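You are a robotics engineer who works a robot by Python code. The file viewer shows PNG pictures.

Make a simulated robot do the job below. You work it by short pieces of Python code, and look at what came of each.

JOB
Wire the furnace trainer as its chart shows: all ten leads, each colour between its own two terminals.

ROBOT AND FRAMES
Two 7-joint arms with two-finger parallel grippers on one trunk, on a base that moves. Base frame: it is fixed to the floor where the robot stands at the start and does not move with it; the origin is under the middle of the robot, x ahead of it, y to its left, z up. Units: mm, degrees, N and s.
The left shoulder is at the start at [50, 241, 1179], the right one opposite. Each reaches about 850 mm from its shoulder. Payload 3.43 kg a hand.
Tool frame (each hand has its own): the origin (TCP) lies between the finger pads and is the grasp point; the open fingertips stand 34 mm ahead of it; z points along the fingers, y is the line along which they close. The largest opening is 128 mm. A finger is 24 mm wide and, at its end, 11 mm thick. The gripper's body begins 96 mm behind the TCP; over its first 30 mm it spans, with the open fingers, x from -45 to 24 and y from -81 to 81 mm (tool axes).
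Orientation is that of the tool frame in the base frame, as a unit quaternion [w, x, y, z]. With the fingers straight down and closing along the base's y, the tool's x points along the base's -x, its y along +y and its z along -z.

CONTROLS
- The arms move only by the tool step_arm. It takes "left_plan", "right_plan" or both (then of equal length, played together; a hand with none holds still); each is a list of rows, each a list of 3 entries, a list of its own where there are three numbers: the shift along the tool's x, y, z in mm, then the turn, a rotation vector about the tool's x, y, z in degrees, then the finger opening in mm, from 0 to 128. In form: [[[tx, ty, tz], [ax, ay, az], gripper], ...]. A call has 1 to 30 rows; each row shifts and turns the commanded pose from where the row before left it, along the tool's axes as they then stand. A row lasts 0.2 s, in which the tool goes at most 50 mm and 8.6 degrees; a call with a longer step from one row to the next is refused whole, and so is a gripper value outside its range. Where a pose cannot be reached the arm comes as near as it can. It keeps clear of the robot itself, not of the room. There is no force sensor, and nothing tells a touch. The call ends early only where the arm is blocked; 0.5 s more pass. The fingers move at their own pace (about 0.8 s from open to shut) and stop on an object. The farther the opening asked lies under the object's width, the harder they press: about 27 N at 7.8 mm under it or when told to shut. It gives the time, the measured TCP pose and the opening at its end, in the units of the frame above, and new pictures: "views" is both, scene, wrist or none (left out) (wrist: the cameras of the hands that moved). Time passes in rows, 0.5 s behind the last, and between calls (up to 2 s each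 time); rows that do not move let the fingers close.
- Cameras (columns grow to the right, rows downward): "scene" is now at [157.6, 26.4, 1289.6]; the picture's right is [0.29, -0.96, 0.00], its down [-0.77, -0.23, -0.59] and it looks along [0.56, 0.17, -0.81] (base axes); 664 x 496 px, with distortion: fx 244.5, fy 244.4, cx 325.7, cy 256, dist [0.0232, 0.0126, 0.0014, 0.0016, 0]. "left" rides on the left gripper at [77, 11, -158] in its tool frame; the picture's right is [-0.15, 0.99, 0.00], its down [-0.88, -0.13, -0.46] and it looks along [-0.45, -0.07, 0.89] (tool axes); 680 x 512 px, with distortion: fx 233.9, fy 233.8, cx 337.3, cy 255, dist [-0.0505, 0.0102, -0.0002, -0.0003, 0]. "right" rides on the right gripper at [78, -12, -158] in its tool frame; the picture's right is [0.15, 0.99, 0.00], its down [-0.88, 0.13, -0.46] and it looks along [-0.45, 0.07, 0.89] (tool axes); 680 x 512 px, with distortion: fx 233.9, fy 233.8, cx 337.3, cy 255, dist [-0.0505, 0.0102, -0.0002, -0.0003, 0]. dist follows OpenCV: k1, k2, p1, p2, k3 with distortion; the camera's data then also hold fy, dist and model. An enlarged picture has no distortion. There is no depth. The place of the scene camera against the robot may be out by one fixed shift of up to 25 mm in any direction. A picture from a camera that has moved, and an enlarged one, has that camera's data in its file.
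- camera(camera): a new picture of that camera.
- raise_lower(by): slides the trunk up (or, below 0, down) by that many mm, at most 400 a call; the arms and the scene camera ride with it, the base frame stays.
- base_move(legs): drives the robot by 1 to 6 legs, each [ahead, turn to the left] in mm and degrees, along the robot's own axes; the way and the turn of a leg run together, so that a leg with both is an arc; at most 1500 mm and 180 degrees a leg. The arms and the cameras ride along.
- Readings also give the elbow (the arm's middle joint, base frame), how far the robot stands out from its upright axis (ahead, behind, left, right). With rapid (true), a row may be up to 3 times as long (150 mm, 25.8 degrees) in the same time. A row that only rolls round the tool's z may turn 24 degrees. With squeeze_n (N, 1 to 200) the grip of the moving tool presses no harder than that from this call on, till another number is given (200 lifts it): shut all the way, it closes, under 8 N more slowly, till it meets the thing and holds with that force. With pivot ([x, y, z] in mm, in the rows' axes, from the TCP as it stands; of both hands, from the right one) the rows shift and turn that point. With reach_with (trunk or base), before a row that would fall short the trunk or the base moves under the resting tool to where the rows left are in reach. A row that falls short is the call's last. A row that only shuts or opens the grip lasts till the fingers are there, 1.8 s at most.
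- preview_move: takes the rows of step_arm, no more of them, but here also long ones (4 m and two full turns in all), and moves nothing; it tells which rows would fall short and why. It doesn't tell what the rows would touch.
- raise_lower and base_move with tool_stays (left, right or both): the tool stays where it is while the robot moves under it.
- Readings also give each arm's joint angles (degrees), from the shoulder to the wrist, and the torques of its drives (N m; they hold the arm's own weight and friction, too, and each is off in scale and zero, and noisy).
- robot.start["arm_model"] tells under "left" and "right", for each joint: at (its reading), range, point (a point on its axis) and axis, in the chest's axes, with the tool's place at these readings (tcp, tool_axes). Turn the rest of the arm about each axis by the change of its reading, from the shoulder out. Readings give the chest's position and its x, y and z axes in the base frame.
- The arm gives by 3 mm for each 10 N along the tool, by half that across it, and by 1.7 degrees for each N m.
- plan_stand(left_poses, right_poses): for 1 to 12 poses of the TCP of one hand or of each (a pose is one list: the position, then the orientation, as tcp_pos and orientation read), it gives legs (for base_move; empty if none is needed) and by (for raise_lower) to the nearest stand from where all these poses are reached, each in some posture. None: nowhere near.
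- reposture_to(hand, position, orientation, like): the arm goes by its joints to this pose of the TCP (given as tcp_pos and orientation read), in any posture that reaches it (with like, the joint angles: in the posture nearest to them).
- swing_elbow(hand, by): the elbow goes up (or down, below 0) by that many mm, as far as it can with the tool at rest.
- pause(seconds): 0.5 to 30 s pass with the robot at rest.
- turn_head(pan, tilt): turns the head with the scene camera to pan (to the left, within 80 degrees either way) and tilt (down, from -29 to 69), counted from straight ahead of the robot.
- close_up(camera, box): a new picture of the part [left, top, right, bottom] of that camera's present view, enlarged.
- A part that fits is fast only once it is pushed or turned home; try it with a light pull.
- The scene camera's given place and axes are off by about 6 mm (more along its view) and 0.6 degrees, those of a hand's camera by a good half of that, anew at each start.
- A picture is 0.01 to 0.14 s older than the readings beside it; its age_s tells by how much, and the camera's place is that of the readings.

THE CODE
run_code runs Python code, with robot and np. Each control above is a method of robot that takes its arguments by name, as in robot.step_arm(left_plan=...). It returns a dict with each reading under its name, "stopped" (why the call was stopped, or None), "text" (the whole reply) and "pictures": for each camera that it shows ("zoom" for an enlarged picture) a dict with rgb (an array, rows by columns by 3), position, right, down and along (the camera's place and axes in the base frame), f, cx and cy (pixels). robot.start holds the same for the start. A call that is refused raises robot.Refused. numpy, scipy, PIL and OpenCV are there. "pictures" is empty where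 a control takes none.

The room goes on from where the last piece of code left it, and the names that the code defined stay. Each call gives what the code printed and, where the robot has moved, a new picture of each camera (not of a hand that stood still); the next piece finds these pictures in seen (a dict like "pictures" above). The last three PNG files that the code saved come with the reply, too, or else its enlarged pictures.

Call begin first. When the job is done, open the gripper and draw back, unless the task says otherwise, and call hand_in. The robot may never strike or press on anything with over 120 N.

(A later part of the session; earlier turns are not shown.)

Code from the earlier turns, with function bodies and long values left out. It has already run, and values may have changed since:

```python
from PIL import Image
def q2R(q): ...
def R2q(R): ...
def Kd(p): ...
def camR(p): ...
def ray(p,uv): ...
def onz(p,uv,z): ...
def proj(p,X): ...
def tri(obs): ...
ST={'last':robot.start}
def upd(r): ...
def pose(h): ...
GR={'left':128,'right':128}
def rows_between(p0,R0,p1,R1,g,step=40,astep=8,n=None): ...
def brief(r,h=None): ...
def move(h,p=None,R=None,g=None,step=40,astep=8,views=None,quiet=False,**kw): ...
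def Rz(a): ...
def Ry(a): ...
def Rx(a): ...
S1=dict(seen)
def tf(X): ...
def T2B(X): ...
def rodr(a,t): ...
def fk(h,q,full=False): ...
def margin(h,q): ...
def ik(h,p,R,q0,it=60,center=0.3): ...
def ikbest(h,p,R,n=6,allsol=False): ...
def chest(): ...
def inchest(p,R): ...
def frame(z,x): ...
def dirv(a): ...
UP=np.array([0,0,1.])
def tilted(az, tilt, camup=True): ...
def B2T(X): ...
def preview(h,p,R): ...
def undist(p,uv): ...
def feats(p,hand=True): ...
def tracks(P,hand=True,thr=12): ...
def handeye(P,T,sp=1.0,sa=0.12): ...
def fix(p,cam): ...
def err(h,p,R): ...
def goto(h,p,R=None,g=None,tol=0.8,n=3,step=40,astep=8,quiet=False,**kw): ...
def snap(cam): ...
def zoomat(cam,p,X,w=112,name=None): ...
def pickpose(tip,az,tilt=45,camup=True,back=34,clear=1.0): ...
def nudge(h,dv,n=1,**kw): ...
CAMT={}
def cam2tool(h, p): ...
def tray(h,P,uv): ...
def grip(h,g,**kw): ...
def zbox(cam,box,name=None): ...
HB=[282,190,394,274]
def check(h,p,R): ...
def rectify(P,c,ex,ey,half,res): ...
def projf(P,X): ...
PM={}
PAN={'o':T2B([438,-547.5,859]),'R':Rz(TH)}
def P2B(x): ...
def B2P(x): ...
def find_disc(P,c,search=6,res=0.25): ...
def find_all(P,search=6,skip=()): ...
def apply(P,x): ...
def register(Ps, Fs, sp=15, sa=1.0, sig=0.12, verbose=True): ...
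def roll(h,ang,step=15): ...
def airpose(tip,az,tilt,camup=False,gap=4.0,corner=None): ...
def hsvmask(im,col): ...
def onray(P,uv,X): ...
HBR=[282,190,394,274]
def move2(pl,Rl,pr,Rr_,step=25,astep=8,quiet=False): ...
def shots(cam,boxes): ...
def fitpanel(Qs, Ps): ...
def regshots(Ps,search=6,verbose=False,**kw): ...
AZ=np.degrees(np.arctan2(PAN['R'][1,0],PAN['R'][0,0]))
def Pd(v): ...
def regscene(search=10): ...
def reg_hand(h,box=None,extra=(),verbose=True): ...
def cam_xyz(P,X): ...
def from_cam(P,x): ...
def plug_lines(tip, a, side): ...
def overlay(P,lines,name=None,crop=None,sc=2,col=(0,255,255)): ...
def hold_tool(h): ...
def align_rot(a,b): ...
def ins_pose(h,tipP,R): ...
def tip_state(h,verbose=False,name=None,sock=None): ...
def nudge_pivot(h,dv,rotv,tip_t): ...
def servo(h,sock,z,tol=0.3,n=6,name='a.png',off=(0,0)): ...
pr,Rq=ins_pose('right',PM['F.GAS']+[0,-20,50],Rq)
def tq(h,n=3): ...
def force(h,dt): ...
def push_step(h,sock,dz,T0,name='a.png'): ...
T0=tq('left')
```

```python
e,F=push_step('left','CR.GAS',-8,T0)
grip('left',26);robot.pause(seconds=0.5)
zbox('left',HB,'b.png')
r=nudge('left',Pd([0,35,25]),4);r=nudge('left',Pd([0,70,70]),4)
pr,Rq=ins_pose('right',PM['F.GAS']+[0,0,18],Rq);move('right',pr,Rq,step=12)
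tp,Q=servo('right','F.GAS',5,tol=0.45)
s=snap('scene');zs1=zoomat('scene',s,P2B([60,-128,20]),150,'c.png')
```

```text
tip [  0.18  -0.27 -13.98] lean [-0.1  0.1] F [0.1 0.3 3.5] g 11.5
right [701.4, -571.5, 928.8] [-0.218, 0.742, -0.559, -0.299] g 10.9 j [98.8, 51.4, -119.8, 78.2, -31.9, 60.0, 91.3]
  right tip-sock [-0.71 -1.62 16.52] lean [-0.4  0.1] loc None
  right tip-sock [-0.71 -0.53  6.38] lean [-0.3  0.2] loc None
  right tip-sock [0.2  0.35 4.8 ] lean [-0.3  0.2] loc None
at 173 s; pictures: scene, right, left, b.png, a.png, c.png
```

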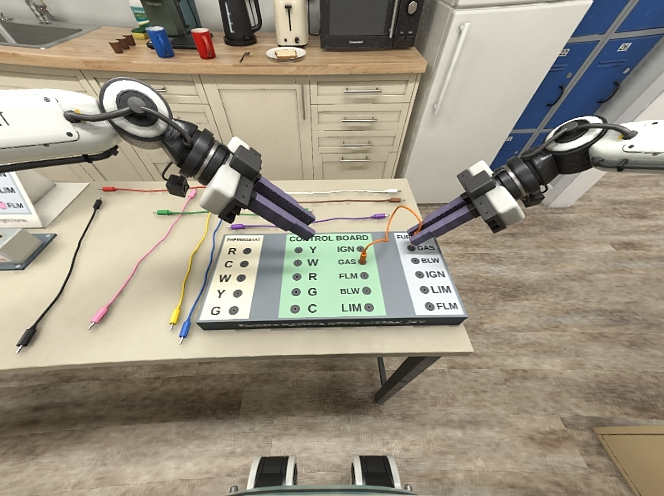

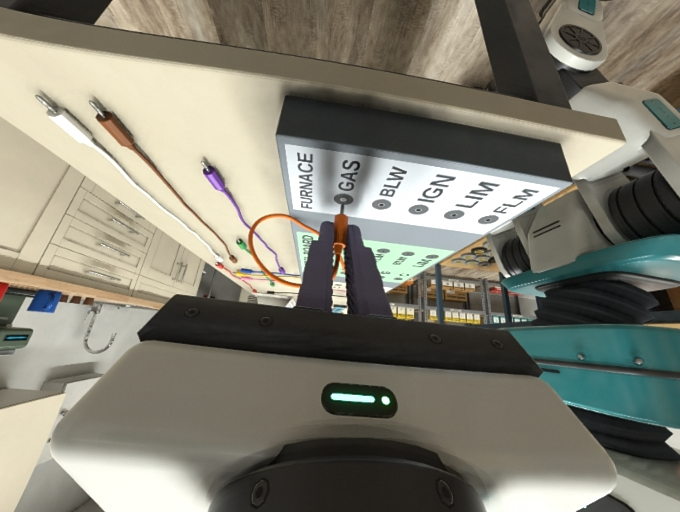

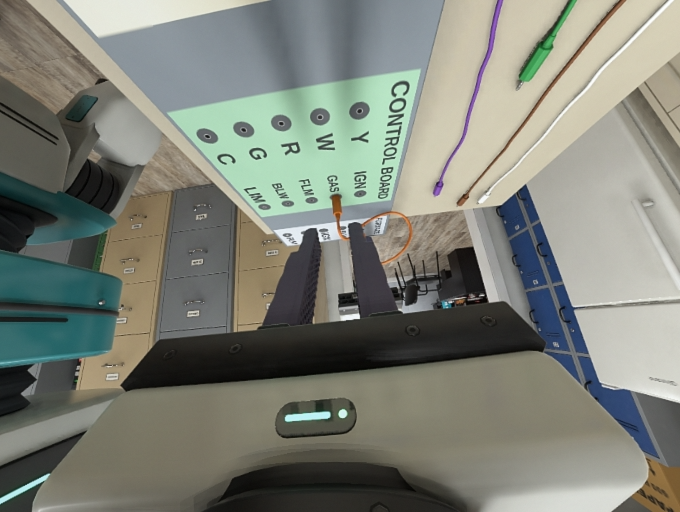

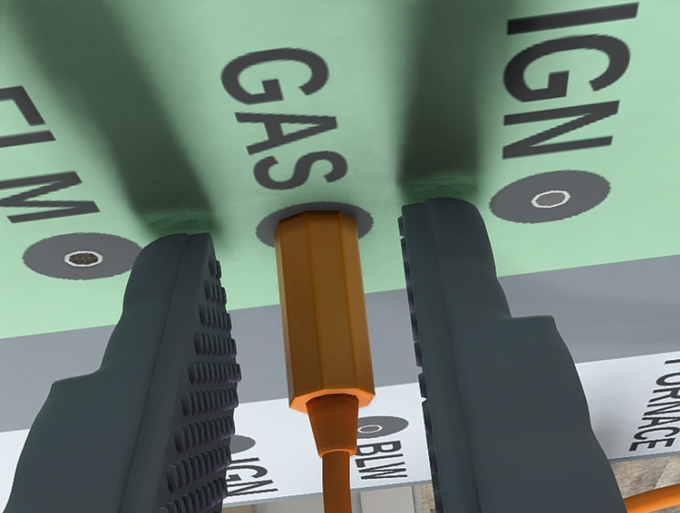

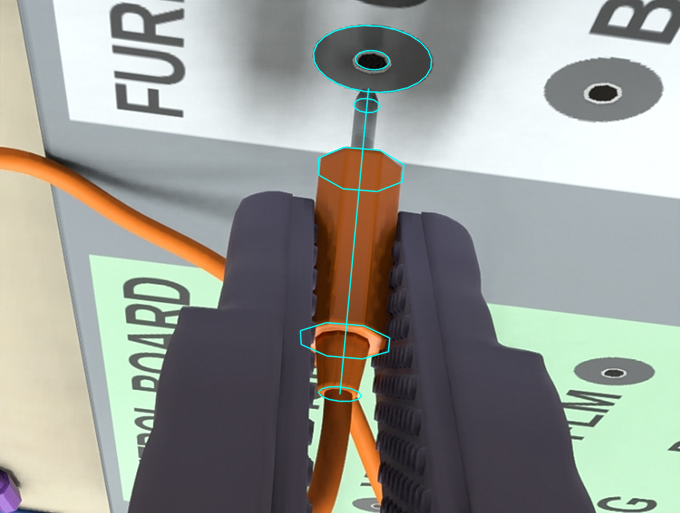

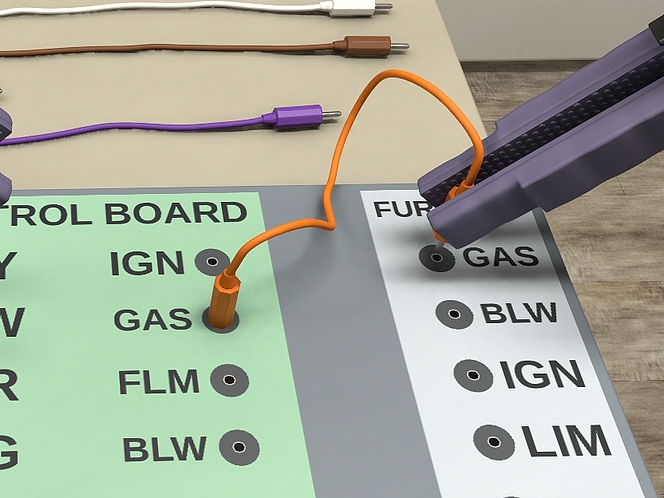

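```python
def push_home(h,sock,z0,name='a.png',Fend=15):
    T0=tq(h);cmd=0;z=z0
    for i in range(16):
        dz=(z0+1 if i==0 else 3 if z>-13.2 else 2.5)
        e,F=push_step(h,sock,dz,T0,name);z=e[2];cmd+=dz
        if z>-4 and (F[2]>6 or np.hypot(F[0],F[1])>5): print('MISS');return None
        if F[2]>Fend and z<-13.2: return cmd-(z0-z)
        if F[2]>22: print('STUCK');return None
    return None
def release(h,wind,side,g=24,back=(35,25)):
    nudge(h,[0,0,wind-0.5],3);grip(h,g);robot.pause(seconds=0.5)
    nudge(h,Pd([0,side*back[0],back[1]]),4)
w=push_home('right','F.GAS',tp[2]);print(w)
if w:
    release('right',w,-1);zbox('right',[282,170,394,254],'b.png');nudge('right',Pd([0,-70,90]),4)
s=snap('scene');zs1=zoomat('scene',s,P2B([60,-128,20]),150,'c.png')
```

```text
tip [-0.04  0.26  0.05] lean [-0.3  0.2] F [ 0.1  0.3 -0.3] g 10.9
 tip [ 0.03 -0.75 -3.12] lean [-0.3 -0. ] F [-0.  -2.2  1.5] g 10.9
 tip [ 0.09 -0.9  -5.61] lean [-0.3  0. ] F [-0.2 -2.5  2.3] g 10.9
 tip [ 0.09 -0.95 -7.22] lean [-0.3  0.1] F [-0.9 -3.   4.4] g 10.9
 tip [ 0.06 -0.8  -8.72] lean [-0.4  0.2] F [-1.7 -3.6  7.6] g 10.9
 tip [ -0.    -0.71 -12.31] lean [-0.4  0.2] F [-1.9 -3.5  7.5] g 10.9
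 tip [  0.02  -0.68 -13.45] lean [-0.3  0.3] F [-3.1 -3.8 10.2] g 10.9
 tip [  0.04  -0.72 -13.42] lean [-0.3  0.4] F [-4.3 -4.7 13.9] g 10.9
 tip [  0.06  -0.6  -13.49] lean [-0.2  0.5] F [-5.7 -5.7 18.6] g 10.9
10.511079972761767
at 193 s; pictures: scene, right, a.png, b.png, c.png
```

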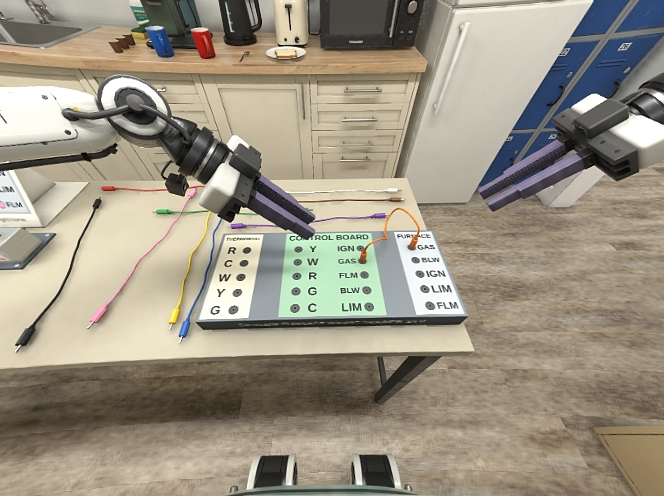

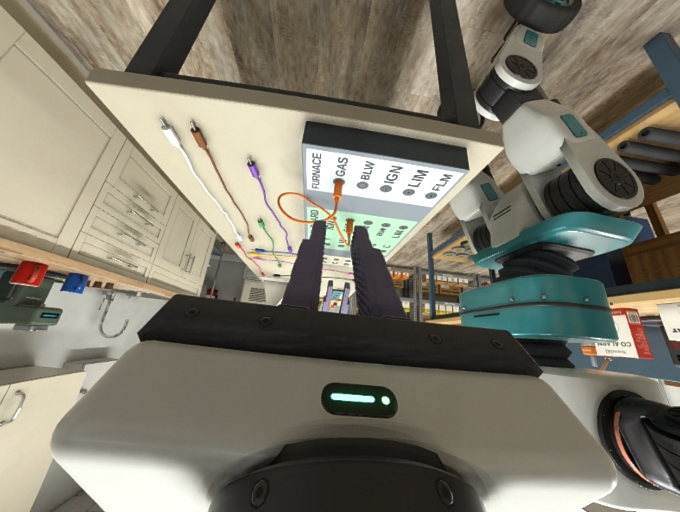

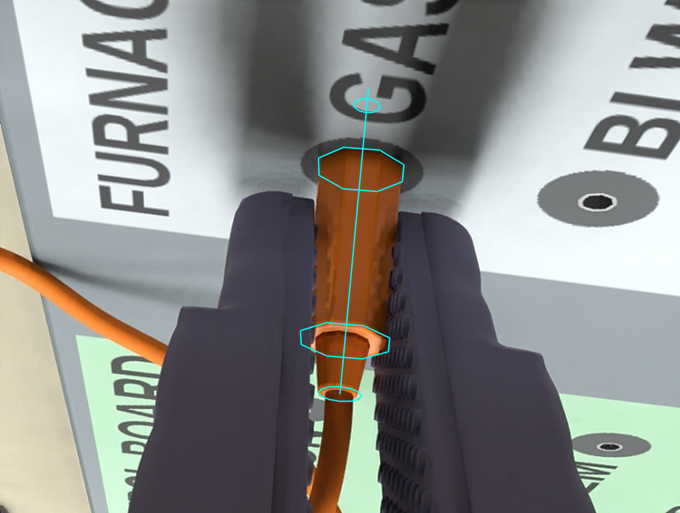

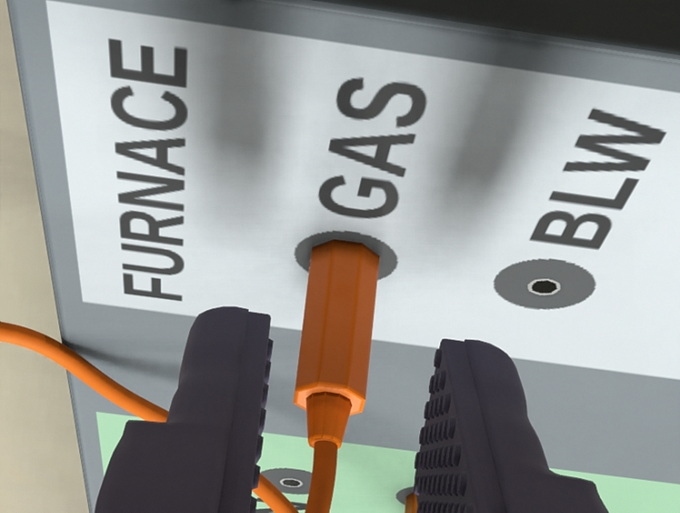

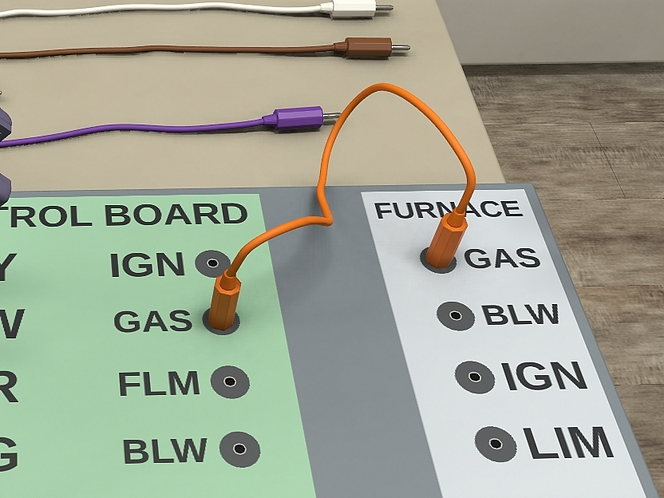

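```python
move2(P2B([-30,150,260]),tilted(AZ-90,45,False),P2B([0,-300,200]),tilted(AZ+90,45,False),quiet=True)
s=regscene(4)
zA=zbox('scene',[80,160,260,295],'a.png');zB=zbox('scene',[240,160,420,295],'b.png');zC=zbox('scene',[0,240,200,390],'c.png')
```

```text
scene reg 18 [ 0.23 -0.23 -0.5  -0.03 -0.02  0.01]
at 194 s; pictures: scene, right, left, a.png, b.png, c.png
```

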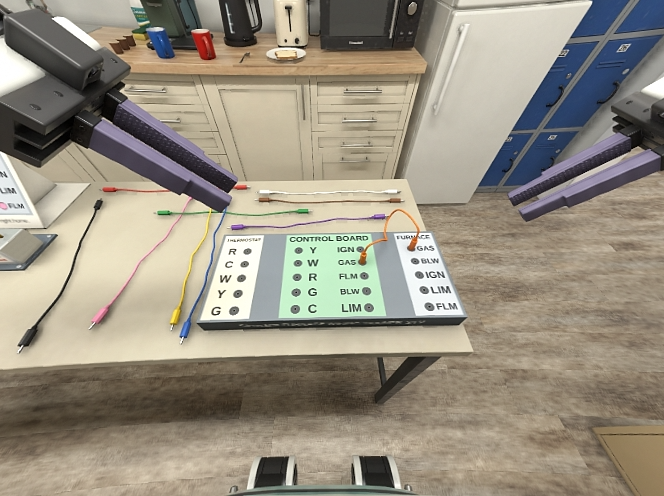

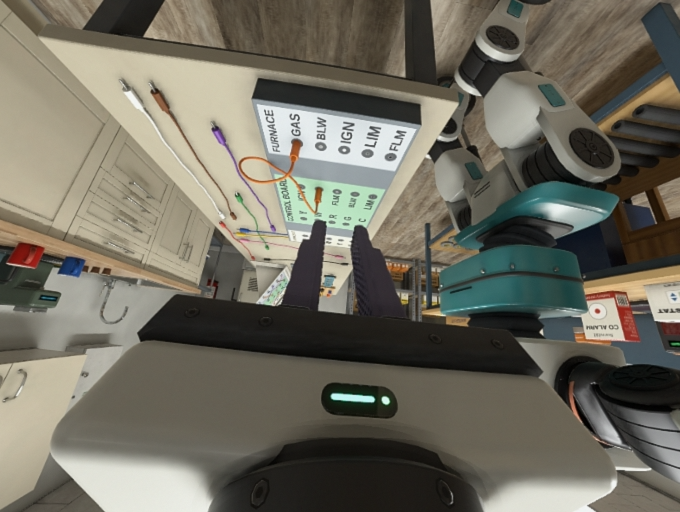

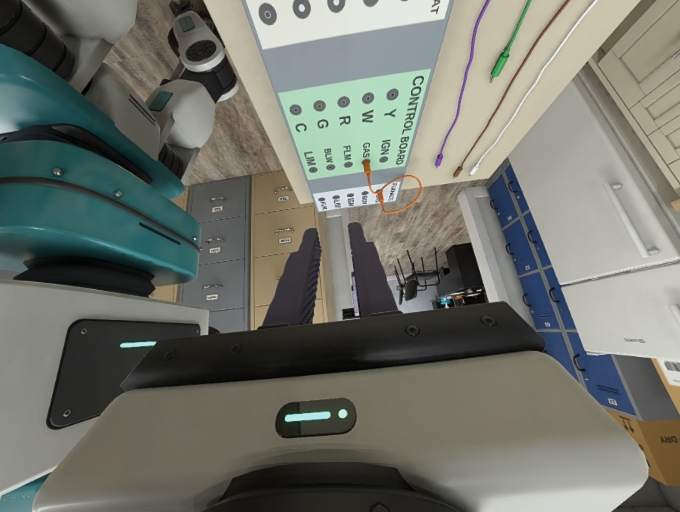

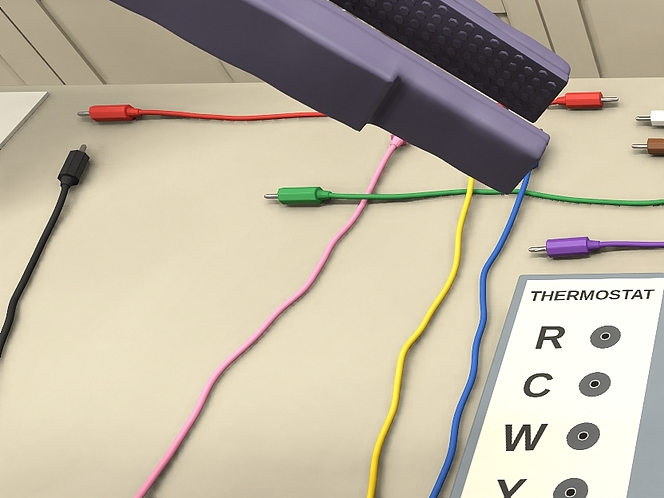

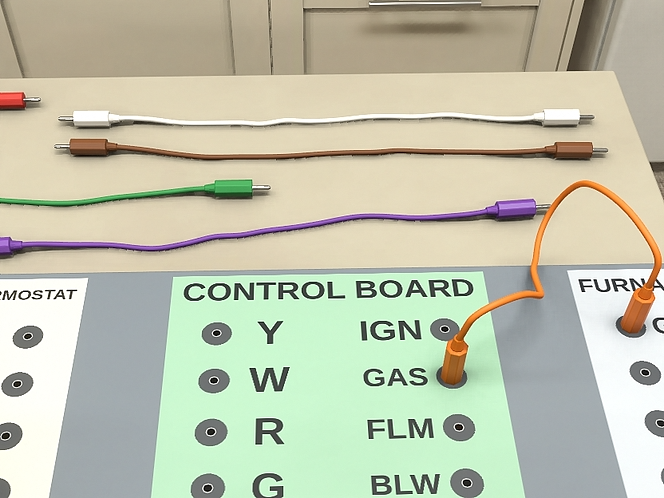

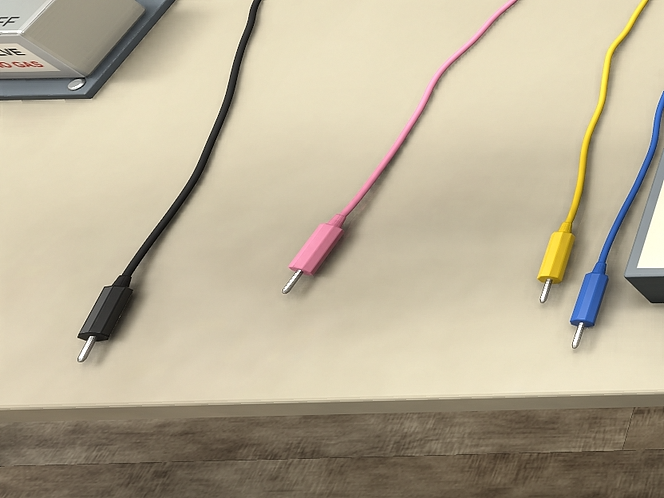

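```python
ZT=PAN['o'][2]-40;ZA=ZT+6.25
PLUG={}
def setplug(n,P,t,r):
    a=onz(P,t,ZA);b=onz(P,r,ZA);d=a-b;PLUG[n]=(a,np.degrees(np.arctan2(d[1],d[0])));print(n,B2P(a).round(0),'az',round((PLUG[n][1]-AZ+180)%360-180),'len',round(np.linalg.norm(d),1))
for n,P,t,r in[('redL',zA,(78,114),(142,112)),('redR',zA,(619,100),(556,100)),('blkF',zA,(84,145),(66,186)),('grnL',zA,(265,198),(332,195)),('purL',zA,(529,250),(601,244)),
 ('whtL',zB,(58,119),(119,118)),('whtR',zB,(594,117),(533,116)),('brnL',zB,(54,146),(117,147)),('brnR',zB,(608,150),(545,149)),('grnR',zB,(271,188),(205,188)),('purR',zB,(551,207),(486,210)),
 ('blkN',zC,(80,362),(127,276)),('pnkN',zC,(283,293),(344,215)),('yelN',zC,(542,303),(569,224)),('bluN',zC,(575,349),(602,264))]: setplug(n,P,t,r)
for n,P,t,r in[('pnkF',S1['scene'],(368.6,175),(368,188)),('yelF',S1['scene'],(390,175),(394,188)),('bluF',S1['scene'],(405,181),(410,194))]: setplug(n,fix(P,'scene'),t,r)
def pickpose(tip,az,tilt=45,camup=True,back=34.5,clear=0.5):
    R=tilted(az,tilt,camup);d=dirv(az);t=np.radians(tilt);w=14.5 if camup else 9.5
    c=np.array(tip)-d*back
    p=c-d*(34*np.sin(t)-w*np.cos(t));p[2]=ZT+clear+34*np.cos(t)+w*np.sin(t)
    return p,R
print('robot',B2P(chest()[0]))
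for n,(t,az) in PLUG.items():
    o=[]
    for h in('left','right'):
        for fw in(0,100):
            p,R=pickpose(t,az);p,R=inchest(p,R);p=p+[-fw,0,80];o.append(int(ikbest(h,p,R,3)[0]))
    print(n,o)
```

```text
redL [342. 666. -34.] az 92 len 50.7
redR [351. 229. -34.] az -91 len 52.1
blkF [303. 641. -34.] az 14 len 49.5
grnL [238. 474. -34.] az 93 len 48.8
purL [179. 265. -34.] az 96 len 50.3
whtL [326. 212. -34.] az 90 len 49.3
whtR [ 319. -224.  -34.] az -93 len 49.5
brnL [292. 210. -34.] az 87 len 49.8
brnR [ 278. -226.  -34.] az -93 len 49.4
grnR [239.  38. -34.] az -91 len 49.9
purR [ 214. -170.  -34.] az -88 len 48.7
blkN [-122.  550.  -34.] az -172 len 50.2
pnkN [-85. 460. -34.] az 168 len 50.4
yelN [-95. 308. -34.] az -178 len 49.6
bluN [-122.  280.  -34.] az -179 len 49.9
pnkF [342. 390. -34.] az -7 len 60.4
yelF [342. 327. -34.] az 2 len 59.9
bluF [313. 288. -34.] az 3 len 57.3
robot [-440.64   23.78  324.97]
redL [-1, -1, -1, -1]
redR [-1, -1, -1, -1]
blkF [38, 58, -1, -1]
grnL [-1, 14, -1, -1]
purL [-1, 10, -1, 18]
whtL [-1, -1, -1, -1]
whtR [-1, -1, -1, -1]
brnL [-1, -1, -1, -1]
brnR [-1, -1, -1, -1]
grnR [-1, 44, -1, -1]
purR [-1, 29, -1, -1]
blkN [-1, -1, -1, -1]
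pnkN [11, 0, -1, -1]
yelN [5, 11, -1, -1]
bluN [9, 14, -1, -1]
pnkF [5, 46, -1, -1]
yelF [38, 44, -1, -1]
bluF [49, 36, -1, -1]
at 194 s; pictures: none, as the robot has not moved
```

```python
L=snap('left');Rp_=snap('right');cy=B2P(chest()[0])
for P,uvs in((L,[(197,240),(190,280),(168,168)]),(Rp_,[(441,285),(443,262),(493,222)])):
    for uv in uvs:
        o,v=ray(P,uv);o=B2P(o);v=v@PAN['R'];print(uv,[(o+v*(cy[1]+dy-o[1])/v[1]-[cy[0],cy[1],-PAN['o'][2]]).round(0) for dy in(-80,0,80)])
print('edge',B2P(onz(s,(300,359),ZT))-cy,B2P(onz(zC,(330,402),ZT))-cy)
PLUGP={n:(B2P(t),az-AZ) for n,(t,az) in PLUG.items()}
for n in('pnkF','yelF','bluF'): PLUGP[n]=(PLUGP[n][0]-[8,0,0],PLUGP[n][1])
r=roll('left',180);print(r['robot x, y, heading']);HOME=np.array(r['robot x, y, heading'])
```

```text
(197, 240) [array([140., -80., 988.]), array([ 199.,    0., 1028.]), array([ 258.,   80., 1067.])]
(190, 280) [array([ 132.,  -80., 1064.]), array([ 193.,    0., 1088.]), array([ 254.,   80., 1111.])]
(168, 168) [array([ 55., -80., 806.]), array([132.,   0., 884.]), array([209.,  80., 962.])]
(441, 285) [array([ 225.,  -80., 1020.]), array([ 180.,   -0., 1000.]), array([136.,  80., 981.])]
(443, 262) [array([219., -80., 973.]), array([173.,   0., 945.]), array([127.,  80., 916.])]
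(493, 222) [array([ 98., -80., 868.]), array([ 29.,   0., 819.]), array([-40.,  80., 770.])]
edge [ 288.89   36.29 -364.97] [ 295.59  383.12 -364.97]
left [503.2, -262.1, 1122.0] [0.229, 0.74, -0.553, 0.308] g 26.4 j [86.2, 61.7, -65.3, 111.9, -56.4, 73.9, -37.0]
[141.6, -497.6, 15.5]
at 197 s; pictures: scene, left
```

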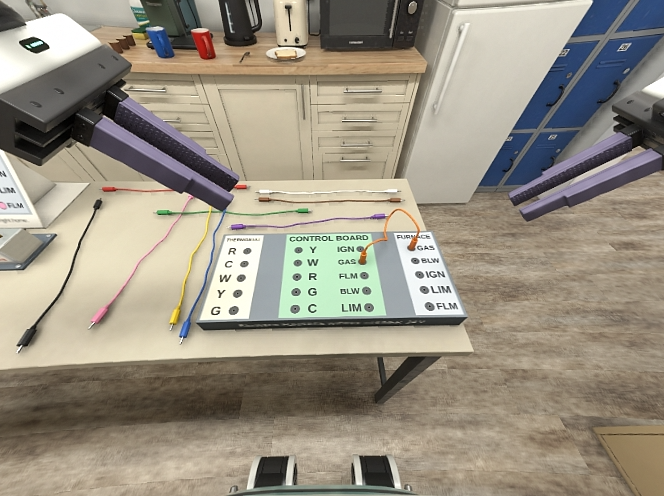

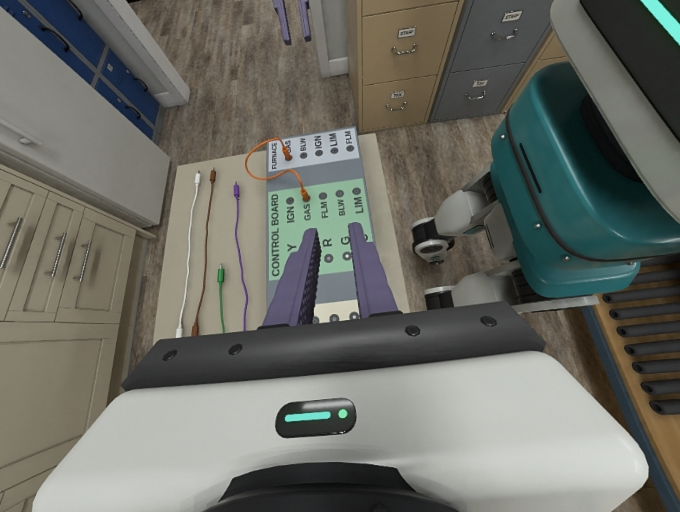

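```python
def plugB(n): t,az=PLUGP[n];return P2B(t),az+AZ
c,C=chest()
for n in('purR','brnR','whtR','redR','grnR'):
    o={}
    for fw,yw,dz in[(90,0,0),(90,-15,0),(90,-15,-60),(80,-25,0),(80,-25,-60)]:
        p,R=pickpose(*plugB(n));C2=Rz(yw)@C;c2=c+C[:,0]*fw+[0,0,dz]
        m,q=ikbest('left',C2.T@(p-c2),C2.T@R,3);o[(fw,yw,dz)]=int(m)
    print(n,o)
```

```text
purR {(90, 0, 0): 25, (90, -15, 0): 51, (90, -15, -60): 54, (80, -25, 0): 26, (80, -25, -60): 54}
brnR {(90, 0, 0): -1, (90, -15, 0): 21, (90, -15, -60): -1, (80, -25, 0): 46, (80, -25, -60): 51}
whtR {(90, 0, 0): -1, (90, -15, 0): -1, (90, -15, -60): -1, (80, -25, 0): 15, (80, -25, -60): 31}
redR {(90, 0, 0): -1, (90, -15, 0): -1, (90, -15, -60): -1, (80, -25, 0): -1, (80, -25, -60): -1}
grnR {(90, 0, 0): 46, (90, -15, 0): 54, (90, -15, -60): 48, (80, -25, 0): 50, (80, -25, -60): 17}
at 197 s; pictures: none, as the robot has not moved
```

```python
def repanel(search=14):
    global AZ
    P=snap('scene');Q,x,Fs=regshots([P],search);o,yw=fitpanel(Q,[P]);dz=o[0][2]-PAN['o'][2]
    old=PAN['o'].copy();Rn=Rz(yw[0][2])@PAN['R']
    pc=B2P(Q[0]['position']);o=P['position']-Rn@pc;o[2]=old[2]
    PAN['o']=o;PAN['R']=Rn;AZ=np.degrees(np.arctan2(Rn[1,0],Rn[0,0]));print('panel',len(Fs[0]),o-old,yw[0],'dz',round(dz,1))
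def drive(legs):
    r=upd(robot.base_move(legs=legs));print('base',r['stopped'],r['robot x, y, heading'],B2P(chest()[0]));repanel();return r
def hover(h,n,hgt=45,via=True):
    t,az=plugB(n);p,R=pickpose(t,az)
    if via: move(h,p+[0,0,190],R,g=30,quiet=True)
    r=goto(h,p+[0,0,hgt],R,g=30,n=0,step=20)
    P=snap(h);return zoomat(h,P,t-dirv(az)*25,112,'a.png')
drive([[90,0]])
t,az=plugB('purR');p,R=pickpose(t,az);check('left',p+[0,0,190],R)
zh=hover('left','purR')
```

```text
base None [227.4, -479.6, 15.5] [-352.66   21.76  323.17]
panel 18 [ 0.23 -0.34  0.  ] [0.03 0.07 0.01] dz 0.2
left every row is in reach
left err [-1.84  0.42  1.32] [ 0.01 -0.02  0.07] g 30.4 j [72.6, 4.2, -80.2, 54.3, -76.3, 53.0, -49.6]
at 203 s; pictures: scene, right, left, a.png
```

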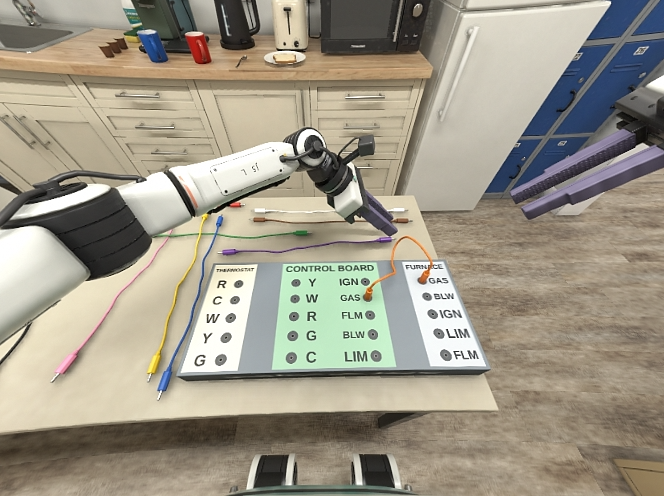

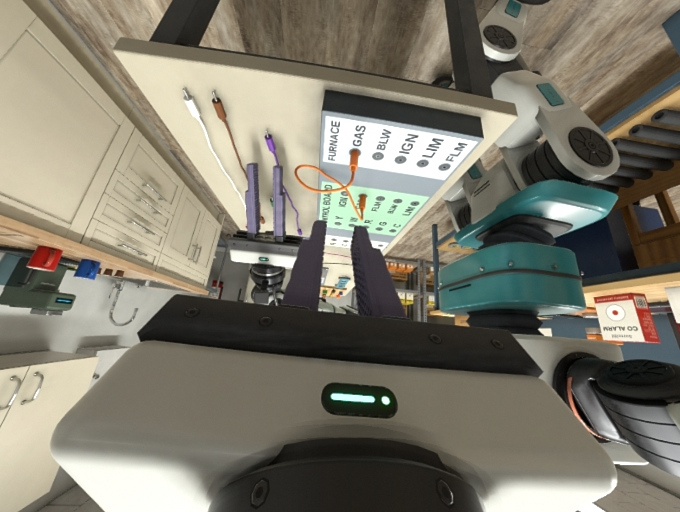

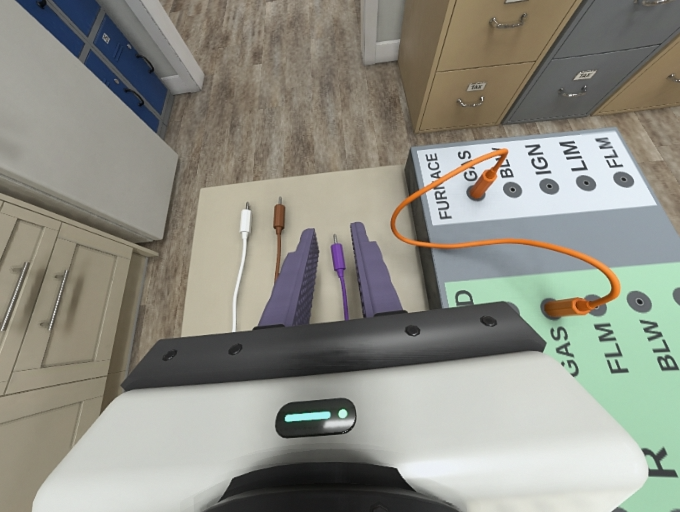

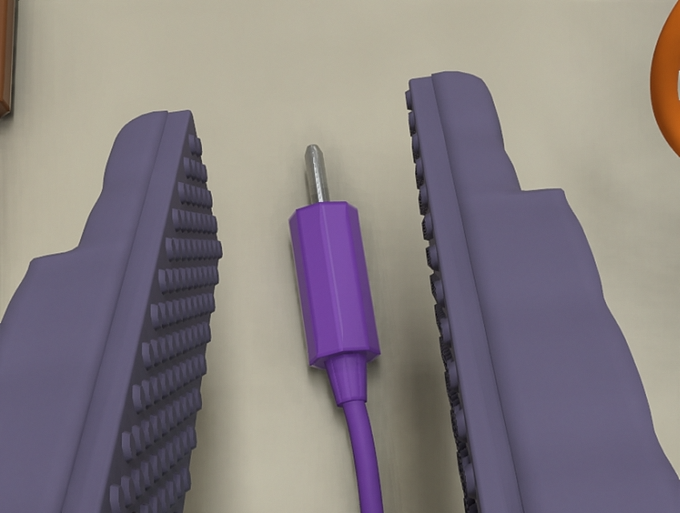

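```python
TIPT=np.array([15.0,0,56.0])
def relmove(h,P,p,R,step=12):
    # move by what is needed from the tool pose of picture P
    p0,R0=cam2tool(h,P);rows=rows_between(p0,R0,np.array(p),R,GR[h],step,6)
    return upd(robot.step_arm(**{h+'_plan':rows}))
def pick(h,zh,t,r,daz=0):
    a=onz(zh,t,ZA);b=onz(zh,r,ZA);d=a-b;az=np.degrees(np.arctan2(d[1],d[0]));print('len',np.linalg.norm(d).round(1),'tip',B2P(a),'az',round(az-AZ,1))
    R=tilted(az+daz,45,True);a2=a+(dirv(az+daz)-dirv(az))*34;p=a2-R@TIPT
    relmove(h,zh,p+[0,0,7],R);robot.pause(seconds=0.5)
    P=snap(h);e=p+[0,0,5]-cam2tool(h,P)[0];print('corr',e);nudge(h,e*[0.7,0.7,1]);T0=tq(h,2)
    for i in range(9):
        nudge(h,[0,0,-1.5 if i else -3]);F=force(h,tq(h,1)-T0)
        if F[2]>1.8: break
    print('touch',i,F,cam2tool(h,snap(h))[0]-p)
    nudge(h,[0,0,min(F[2],5)/1.7+0.3]);zbox(h,HB,'a.png')
    r=grip(h,0);robot.pause(seconds=0.5);r=nudge(h,[0,0,40],4);print('grip',r[h+'_grip_width']);return zbox(h,HB,'b.png')
zg=pick('left',zh,(313,145),(351,401))
```

```text
len 49.2 tip [ 217.18 -167.47  -33.75] az -85.5
corr [-0.35 -0.46 -1.18]
touch 3 [-0.12  0.12  2.49] [-0.15  1.22 -0.44]
grip 11.2
at 213 s; pictures: scene, left, a.png, b.png
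```

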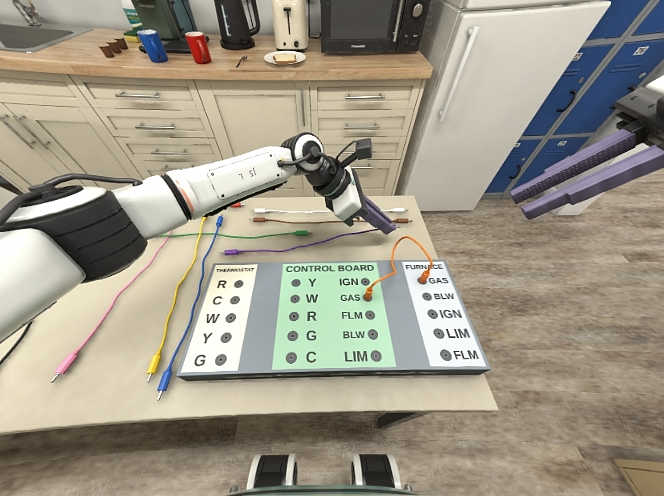

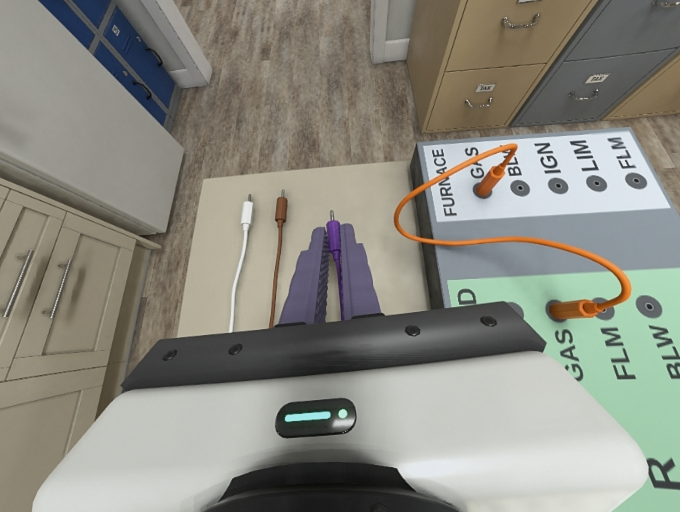

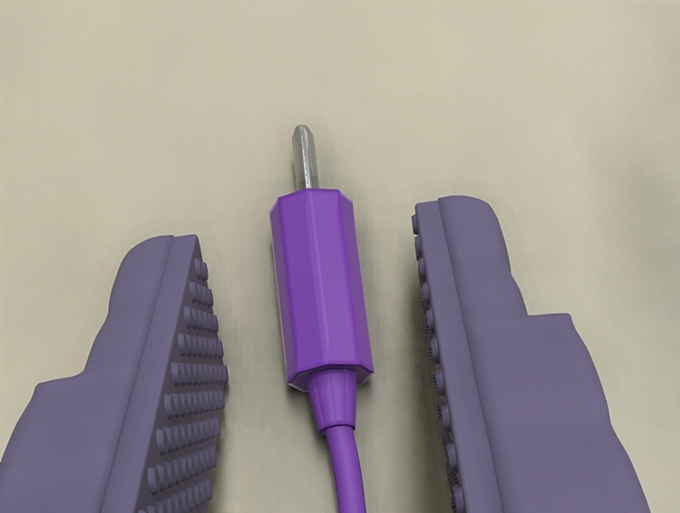

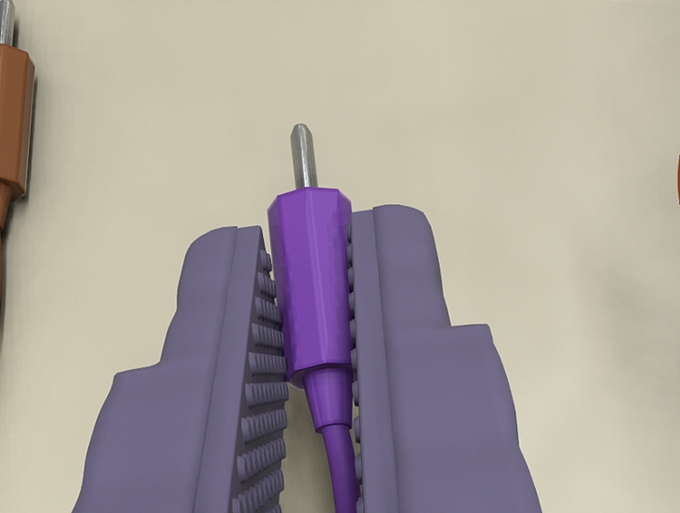

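```python
TIPT=np.array([14.4,0,55.4])
def RL(): return tilted(AZ-90,45,True)
def path(h,pts,R=None,step=14):
    for p in pts:
        r=move(h,P2B(p),R,step=step,quiet=True);e=np.linalg.norm(P2B(p)-pose(h)[0])
        if e>8 or r['stopped']: print('SHORT',p,e,[l for l in r['text'].split('\n') if 'reach' in l or 'block' in l]);raise RuntimeError
    print(h,B2P(pose(h)[0]),r[h+'_joint angles']);return r
path('left',[[200,-40,190],[180,130,400],[150,130,480]],RL())
drive([[-90,0]])
path('left',[[-20,75,480]],RL())
def approach_air(tipP,tilt=40):
    pq,Rq=airpose(P2B(tipP),AZ+90,tilt,corner=10,gap=5)
    move('right',pq+Pd([0,-170,90]),Rq,g=44,quiet=True);move('right',pq+Pd([0,-70,10]),Rq,step=20)
    robot.pause(seconds=4)
    Rc=snap('right');s=snap('scene');c=P2B(tipP)+[0,0,25]
    z1=zoomat('right',Rc,c,140,'a.png');z3=zoomat('scene',s,c+Pd([0,-20,0]),120,'b.png')
    Q,x,Fs=regshots([s,z3],4);QR,x2,Fs2=regshots([Rc,z1],5,sp=1.5,sa=0.2);print('reg',len(Fs[0]),x,len(Fs2[0]),x2)
    return z1,QR[1],Q[1]
za0,za1,za2=approach_air([-20,130,80])
```

```text
left [151.38 128.91 477.57] [112.6, 29.8, -61.8, 57.9, -55.7, 102.0, -38.3]
base None [140.7, -501.8, 15.3] [-442.95   24.25  324.47]
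panel 18 [-0.3  0.2  0. ] [-0.    0.05 -0.01] dz 0.4
left [-19.49  76.04 480.77] [112.4, 33.3, -59.4, 80.5, -52.9, 92.6, -20.9]
right [546.1, -359.7, 1005.5] [-0.205, 0.752, -0.564, -0.274] g 44.0 j [114.5, 29.8, -119.7, 107.1, -47.2, 33.5, 140.2]
reg 17 [ 0.61  1.2  -0.48  0.17 -0.08  0.06] 10 [ 0.88  2.01 -0.42  0.04 -0.23 -0.08]
at 235 s; pictures: scene, right, left, a.png, b.png
```

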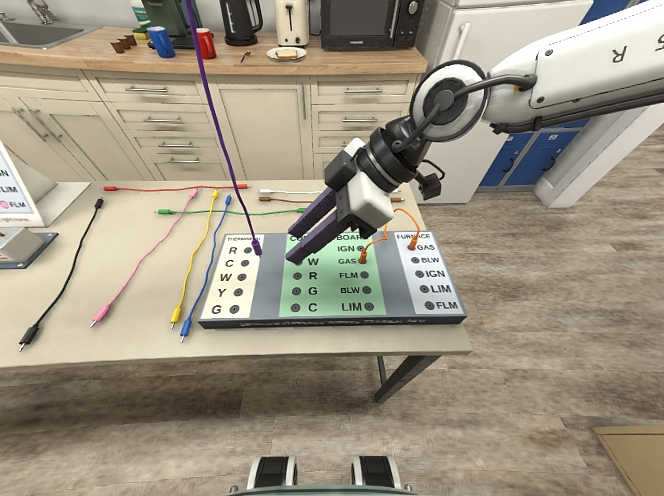

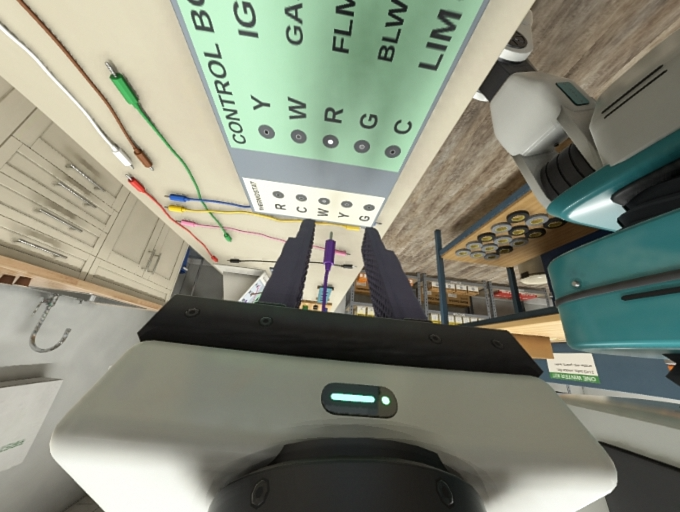

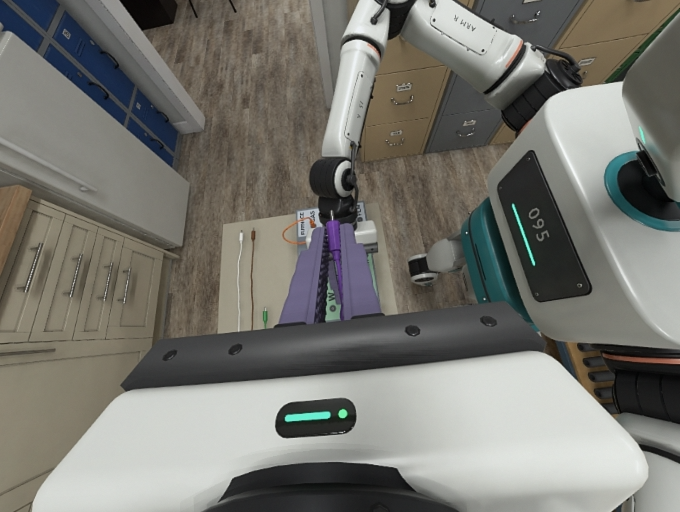

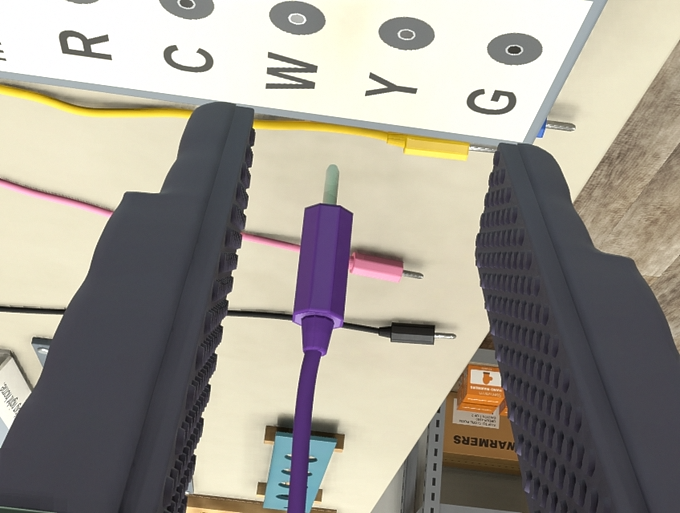

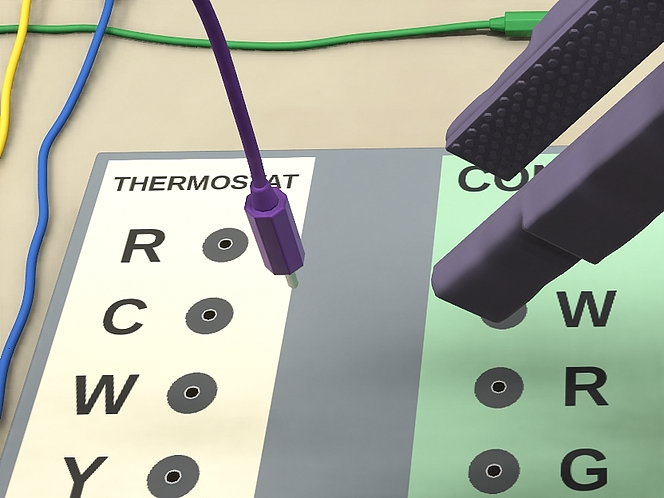

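```python
def airgrab(P1,P2,t1,r1,t2,r2,tilt=40,gap=4.0,close=True):
    t,e=tri([(P1,t1),(P2,t2)]);r_,e2=tri([(P1,r1),(P2,r2)]);t=onray(P1,t1,t);r_=onray(P1,r1,r_);a=(t-r_)/np.linalg.norm(t-r_)
    print('tip',B2P(t),e,e2,'len',np.linalg.norm(t-r_).round(1),'lean',np.degrees(a@PAN['R'])[:2].round(1))
    assert max(e+e2)<4
    R=align_rot(-UP,a)@tilted(AZ+90,tilt,False);at=R.T@a;tt=np.array([10,0.8,34.])+(14+gap)*at;p=t-R@tt
    relmove('right',P1,p,R);robot.pause(seconds=1)
    z=zbox('right',HBR);Rct,cct=CAMT['right'];pr_=from_cam(z,Rct.T@(tt-cct))
    overlay(z,plug_lines(pr_,camR(z)@Rct.T@at,camR(z)[:,0]),'a.png',sc=1)
    if close:
        r=grip('right',0);robot.pause(seconds=0.5);print('grip',r['right_grip_width']);zbox('right',HBR,'b.png')
airgrab(za1,za2,(333,165),(315,351),(294,288),(260,188))
```

```text
tip [-15.27 127.14  83.27] [0.3, 0.3] [0.5, 0.5] len 49.4 lean [0.9 0.6]
grip 11.0
at 239 s; pictures: scene, right, a.png, b.png
```

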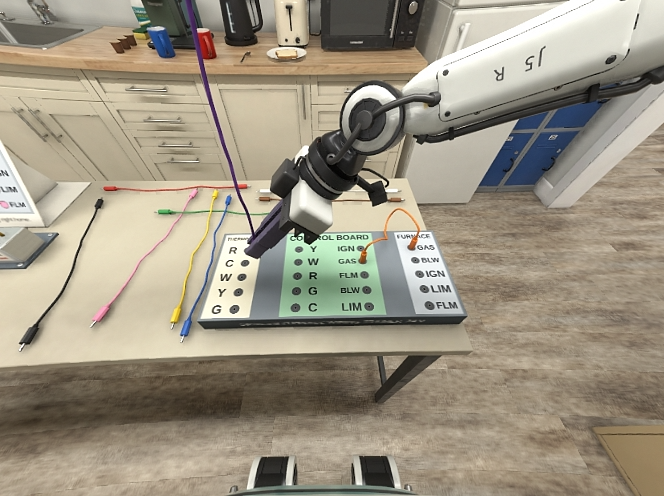

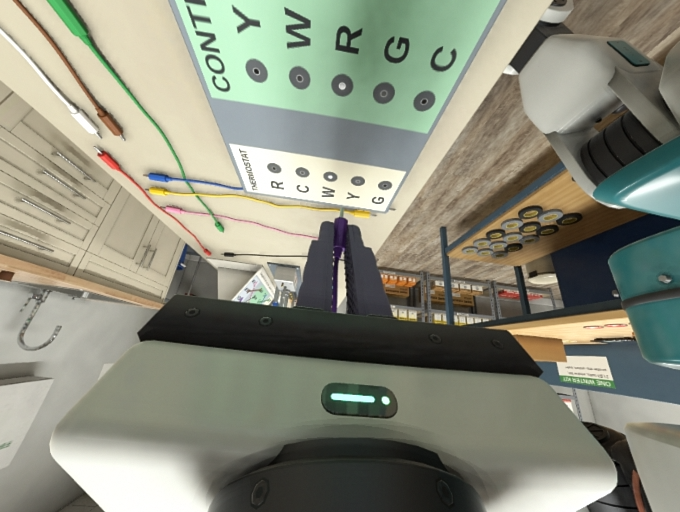

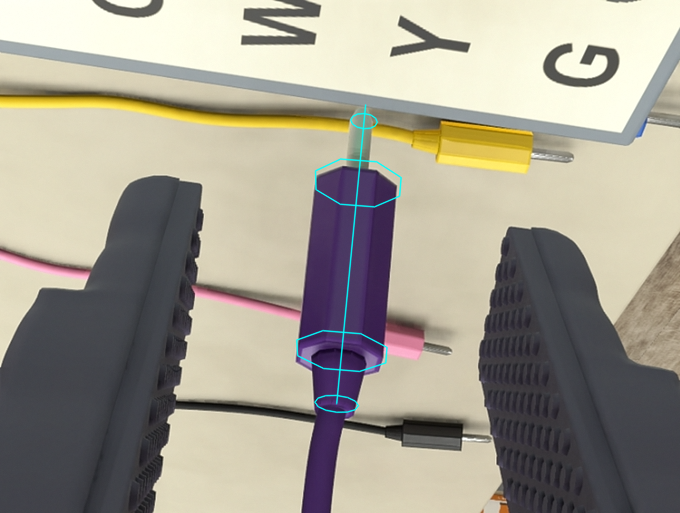

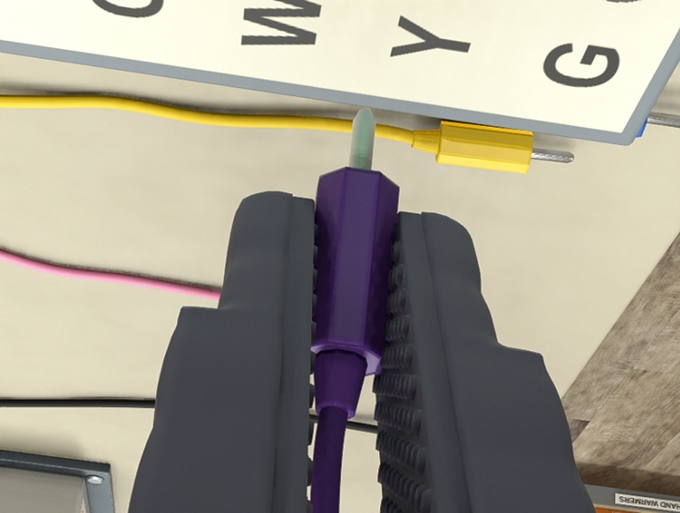

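```python
def present(yc,tilt=40,zh=190,rollsign=-1,x=50):
    Rq=tilted(AZ+90,tilt,False)
    pl=B2P(pose('left')[0]);pr=B2P(pose('right')[0]);zm=max(235,pr[2]+20)
    move2(P2B([pl[0],pl[1]+75,pl[2]-90]),RL(),P2B([pr[0],pr[1]-130,max(pr[2]+45,zm-50)]),Rq,step=15,quiet=True)
    move2(P2B([-10,130,zm+5]),RL(),P2B([-10,-100,zm]),Rq,step=15,quiet=True)
    r=roll('left',rollsign*180,12)
    return show(yc,tilt,zh,x)
def show(yc,tilt=40,zh=190,x=50):
    Rq=tilted(AZ+90,tilt,False)
    move2(P2B([x,yc+100,zh]),tilted(AZ-90,45,False),P2B([x,yc-85,zh]),Rq,step=15,quiet=True);robot.pause(seconds=1)
    return views2()
def views2():
    s=snap('scene');o={}
    zs=[zoomat('scene',s,pose(h)[0]+Pd([0,sg*20,-28]),110) for h,sg in(('left',-1),('right',1))]
    QS,x,Fs=regshots([s]+zs+[zbox('scene',[215,235,380,325]),zbox('scene',[280,235,445,325])],4);print('scene',[len(F) for F in Fs],x)
    ims=[]
    for i,h in enumerate(('left','right')):
        Q,Ps=reg_hand(h,extra=[[245,90,435,233]]);o[h]=(Q[1],QS[1+i])
        Image.fromarray(np.hstack([Q[1]['rgb'][:498,200:480],QS[1+i]['rgb'][:,180:480]])).save('ab'[i]+'.png')
    return o
V=present(-128)
```

```text
left [527.4, -275.6, 1100.4] [0.306, 0.554, 0.74, -0.23] g 11.2 j [95.8, 58.7, -83.0, 108.7, -54.2, 65.3, 137.8]
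scene [18, 0, 0, 14, 14] [-0.87  0.52  0.32  0.11  0.04 -0.02]
left [9, 0, 8] [-0.22 -0.24  0.54  0.01  0.03  0.04]
right [12, 4, 11] [ 0.8   0.24 -0.91  0.03 -0.1   0.11]
at 252 s; pictures: scene, right, left, a.png, b.png
```

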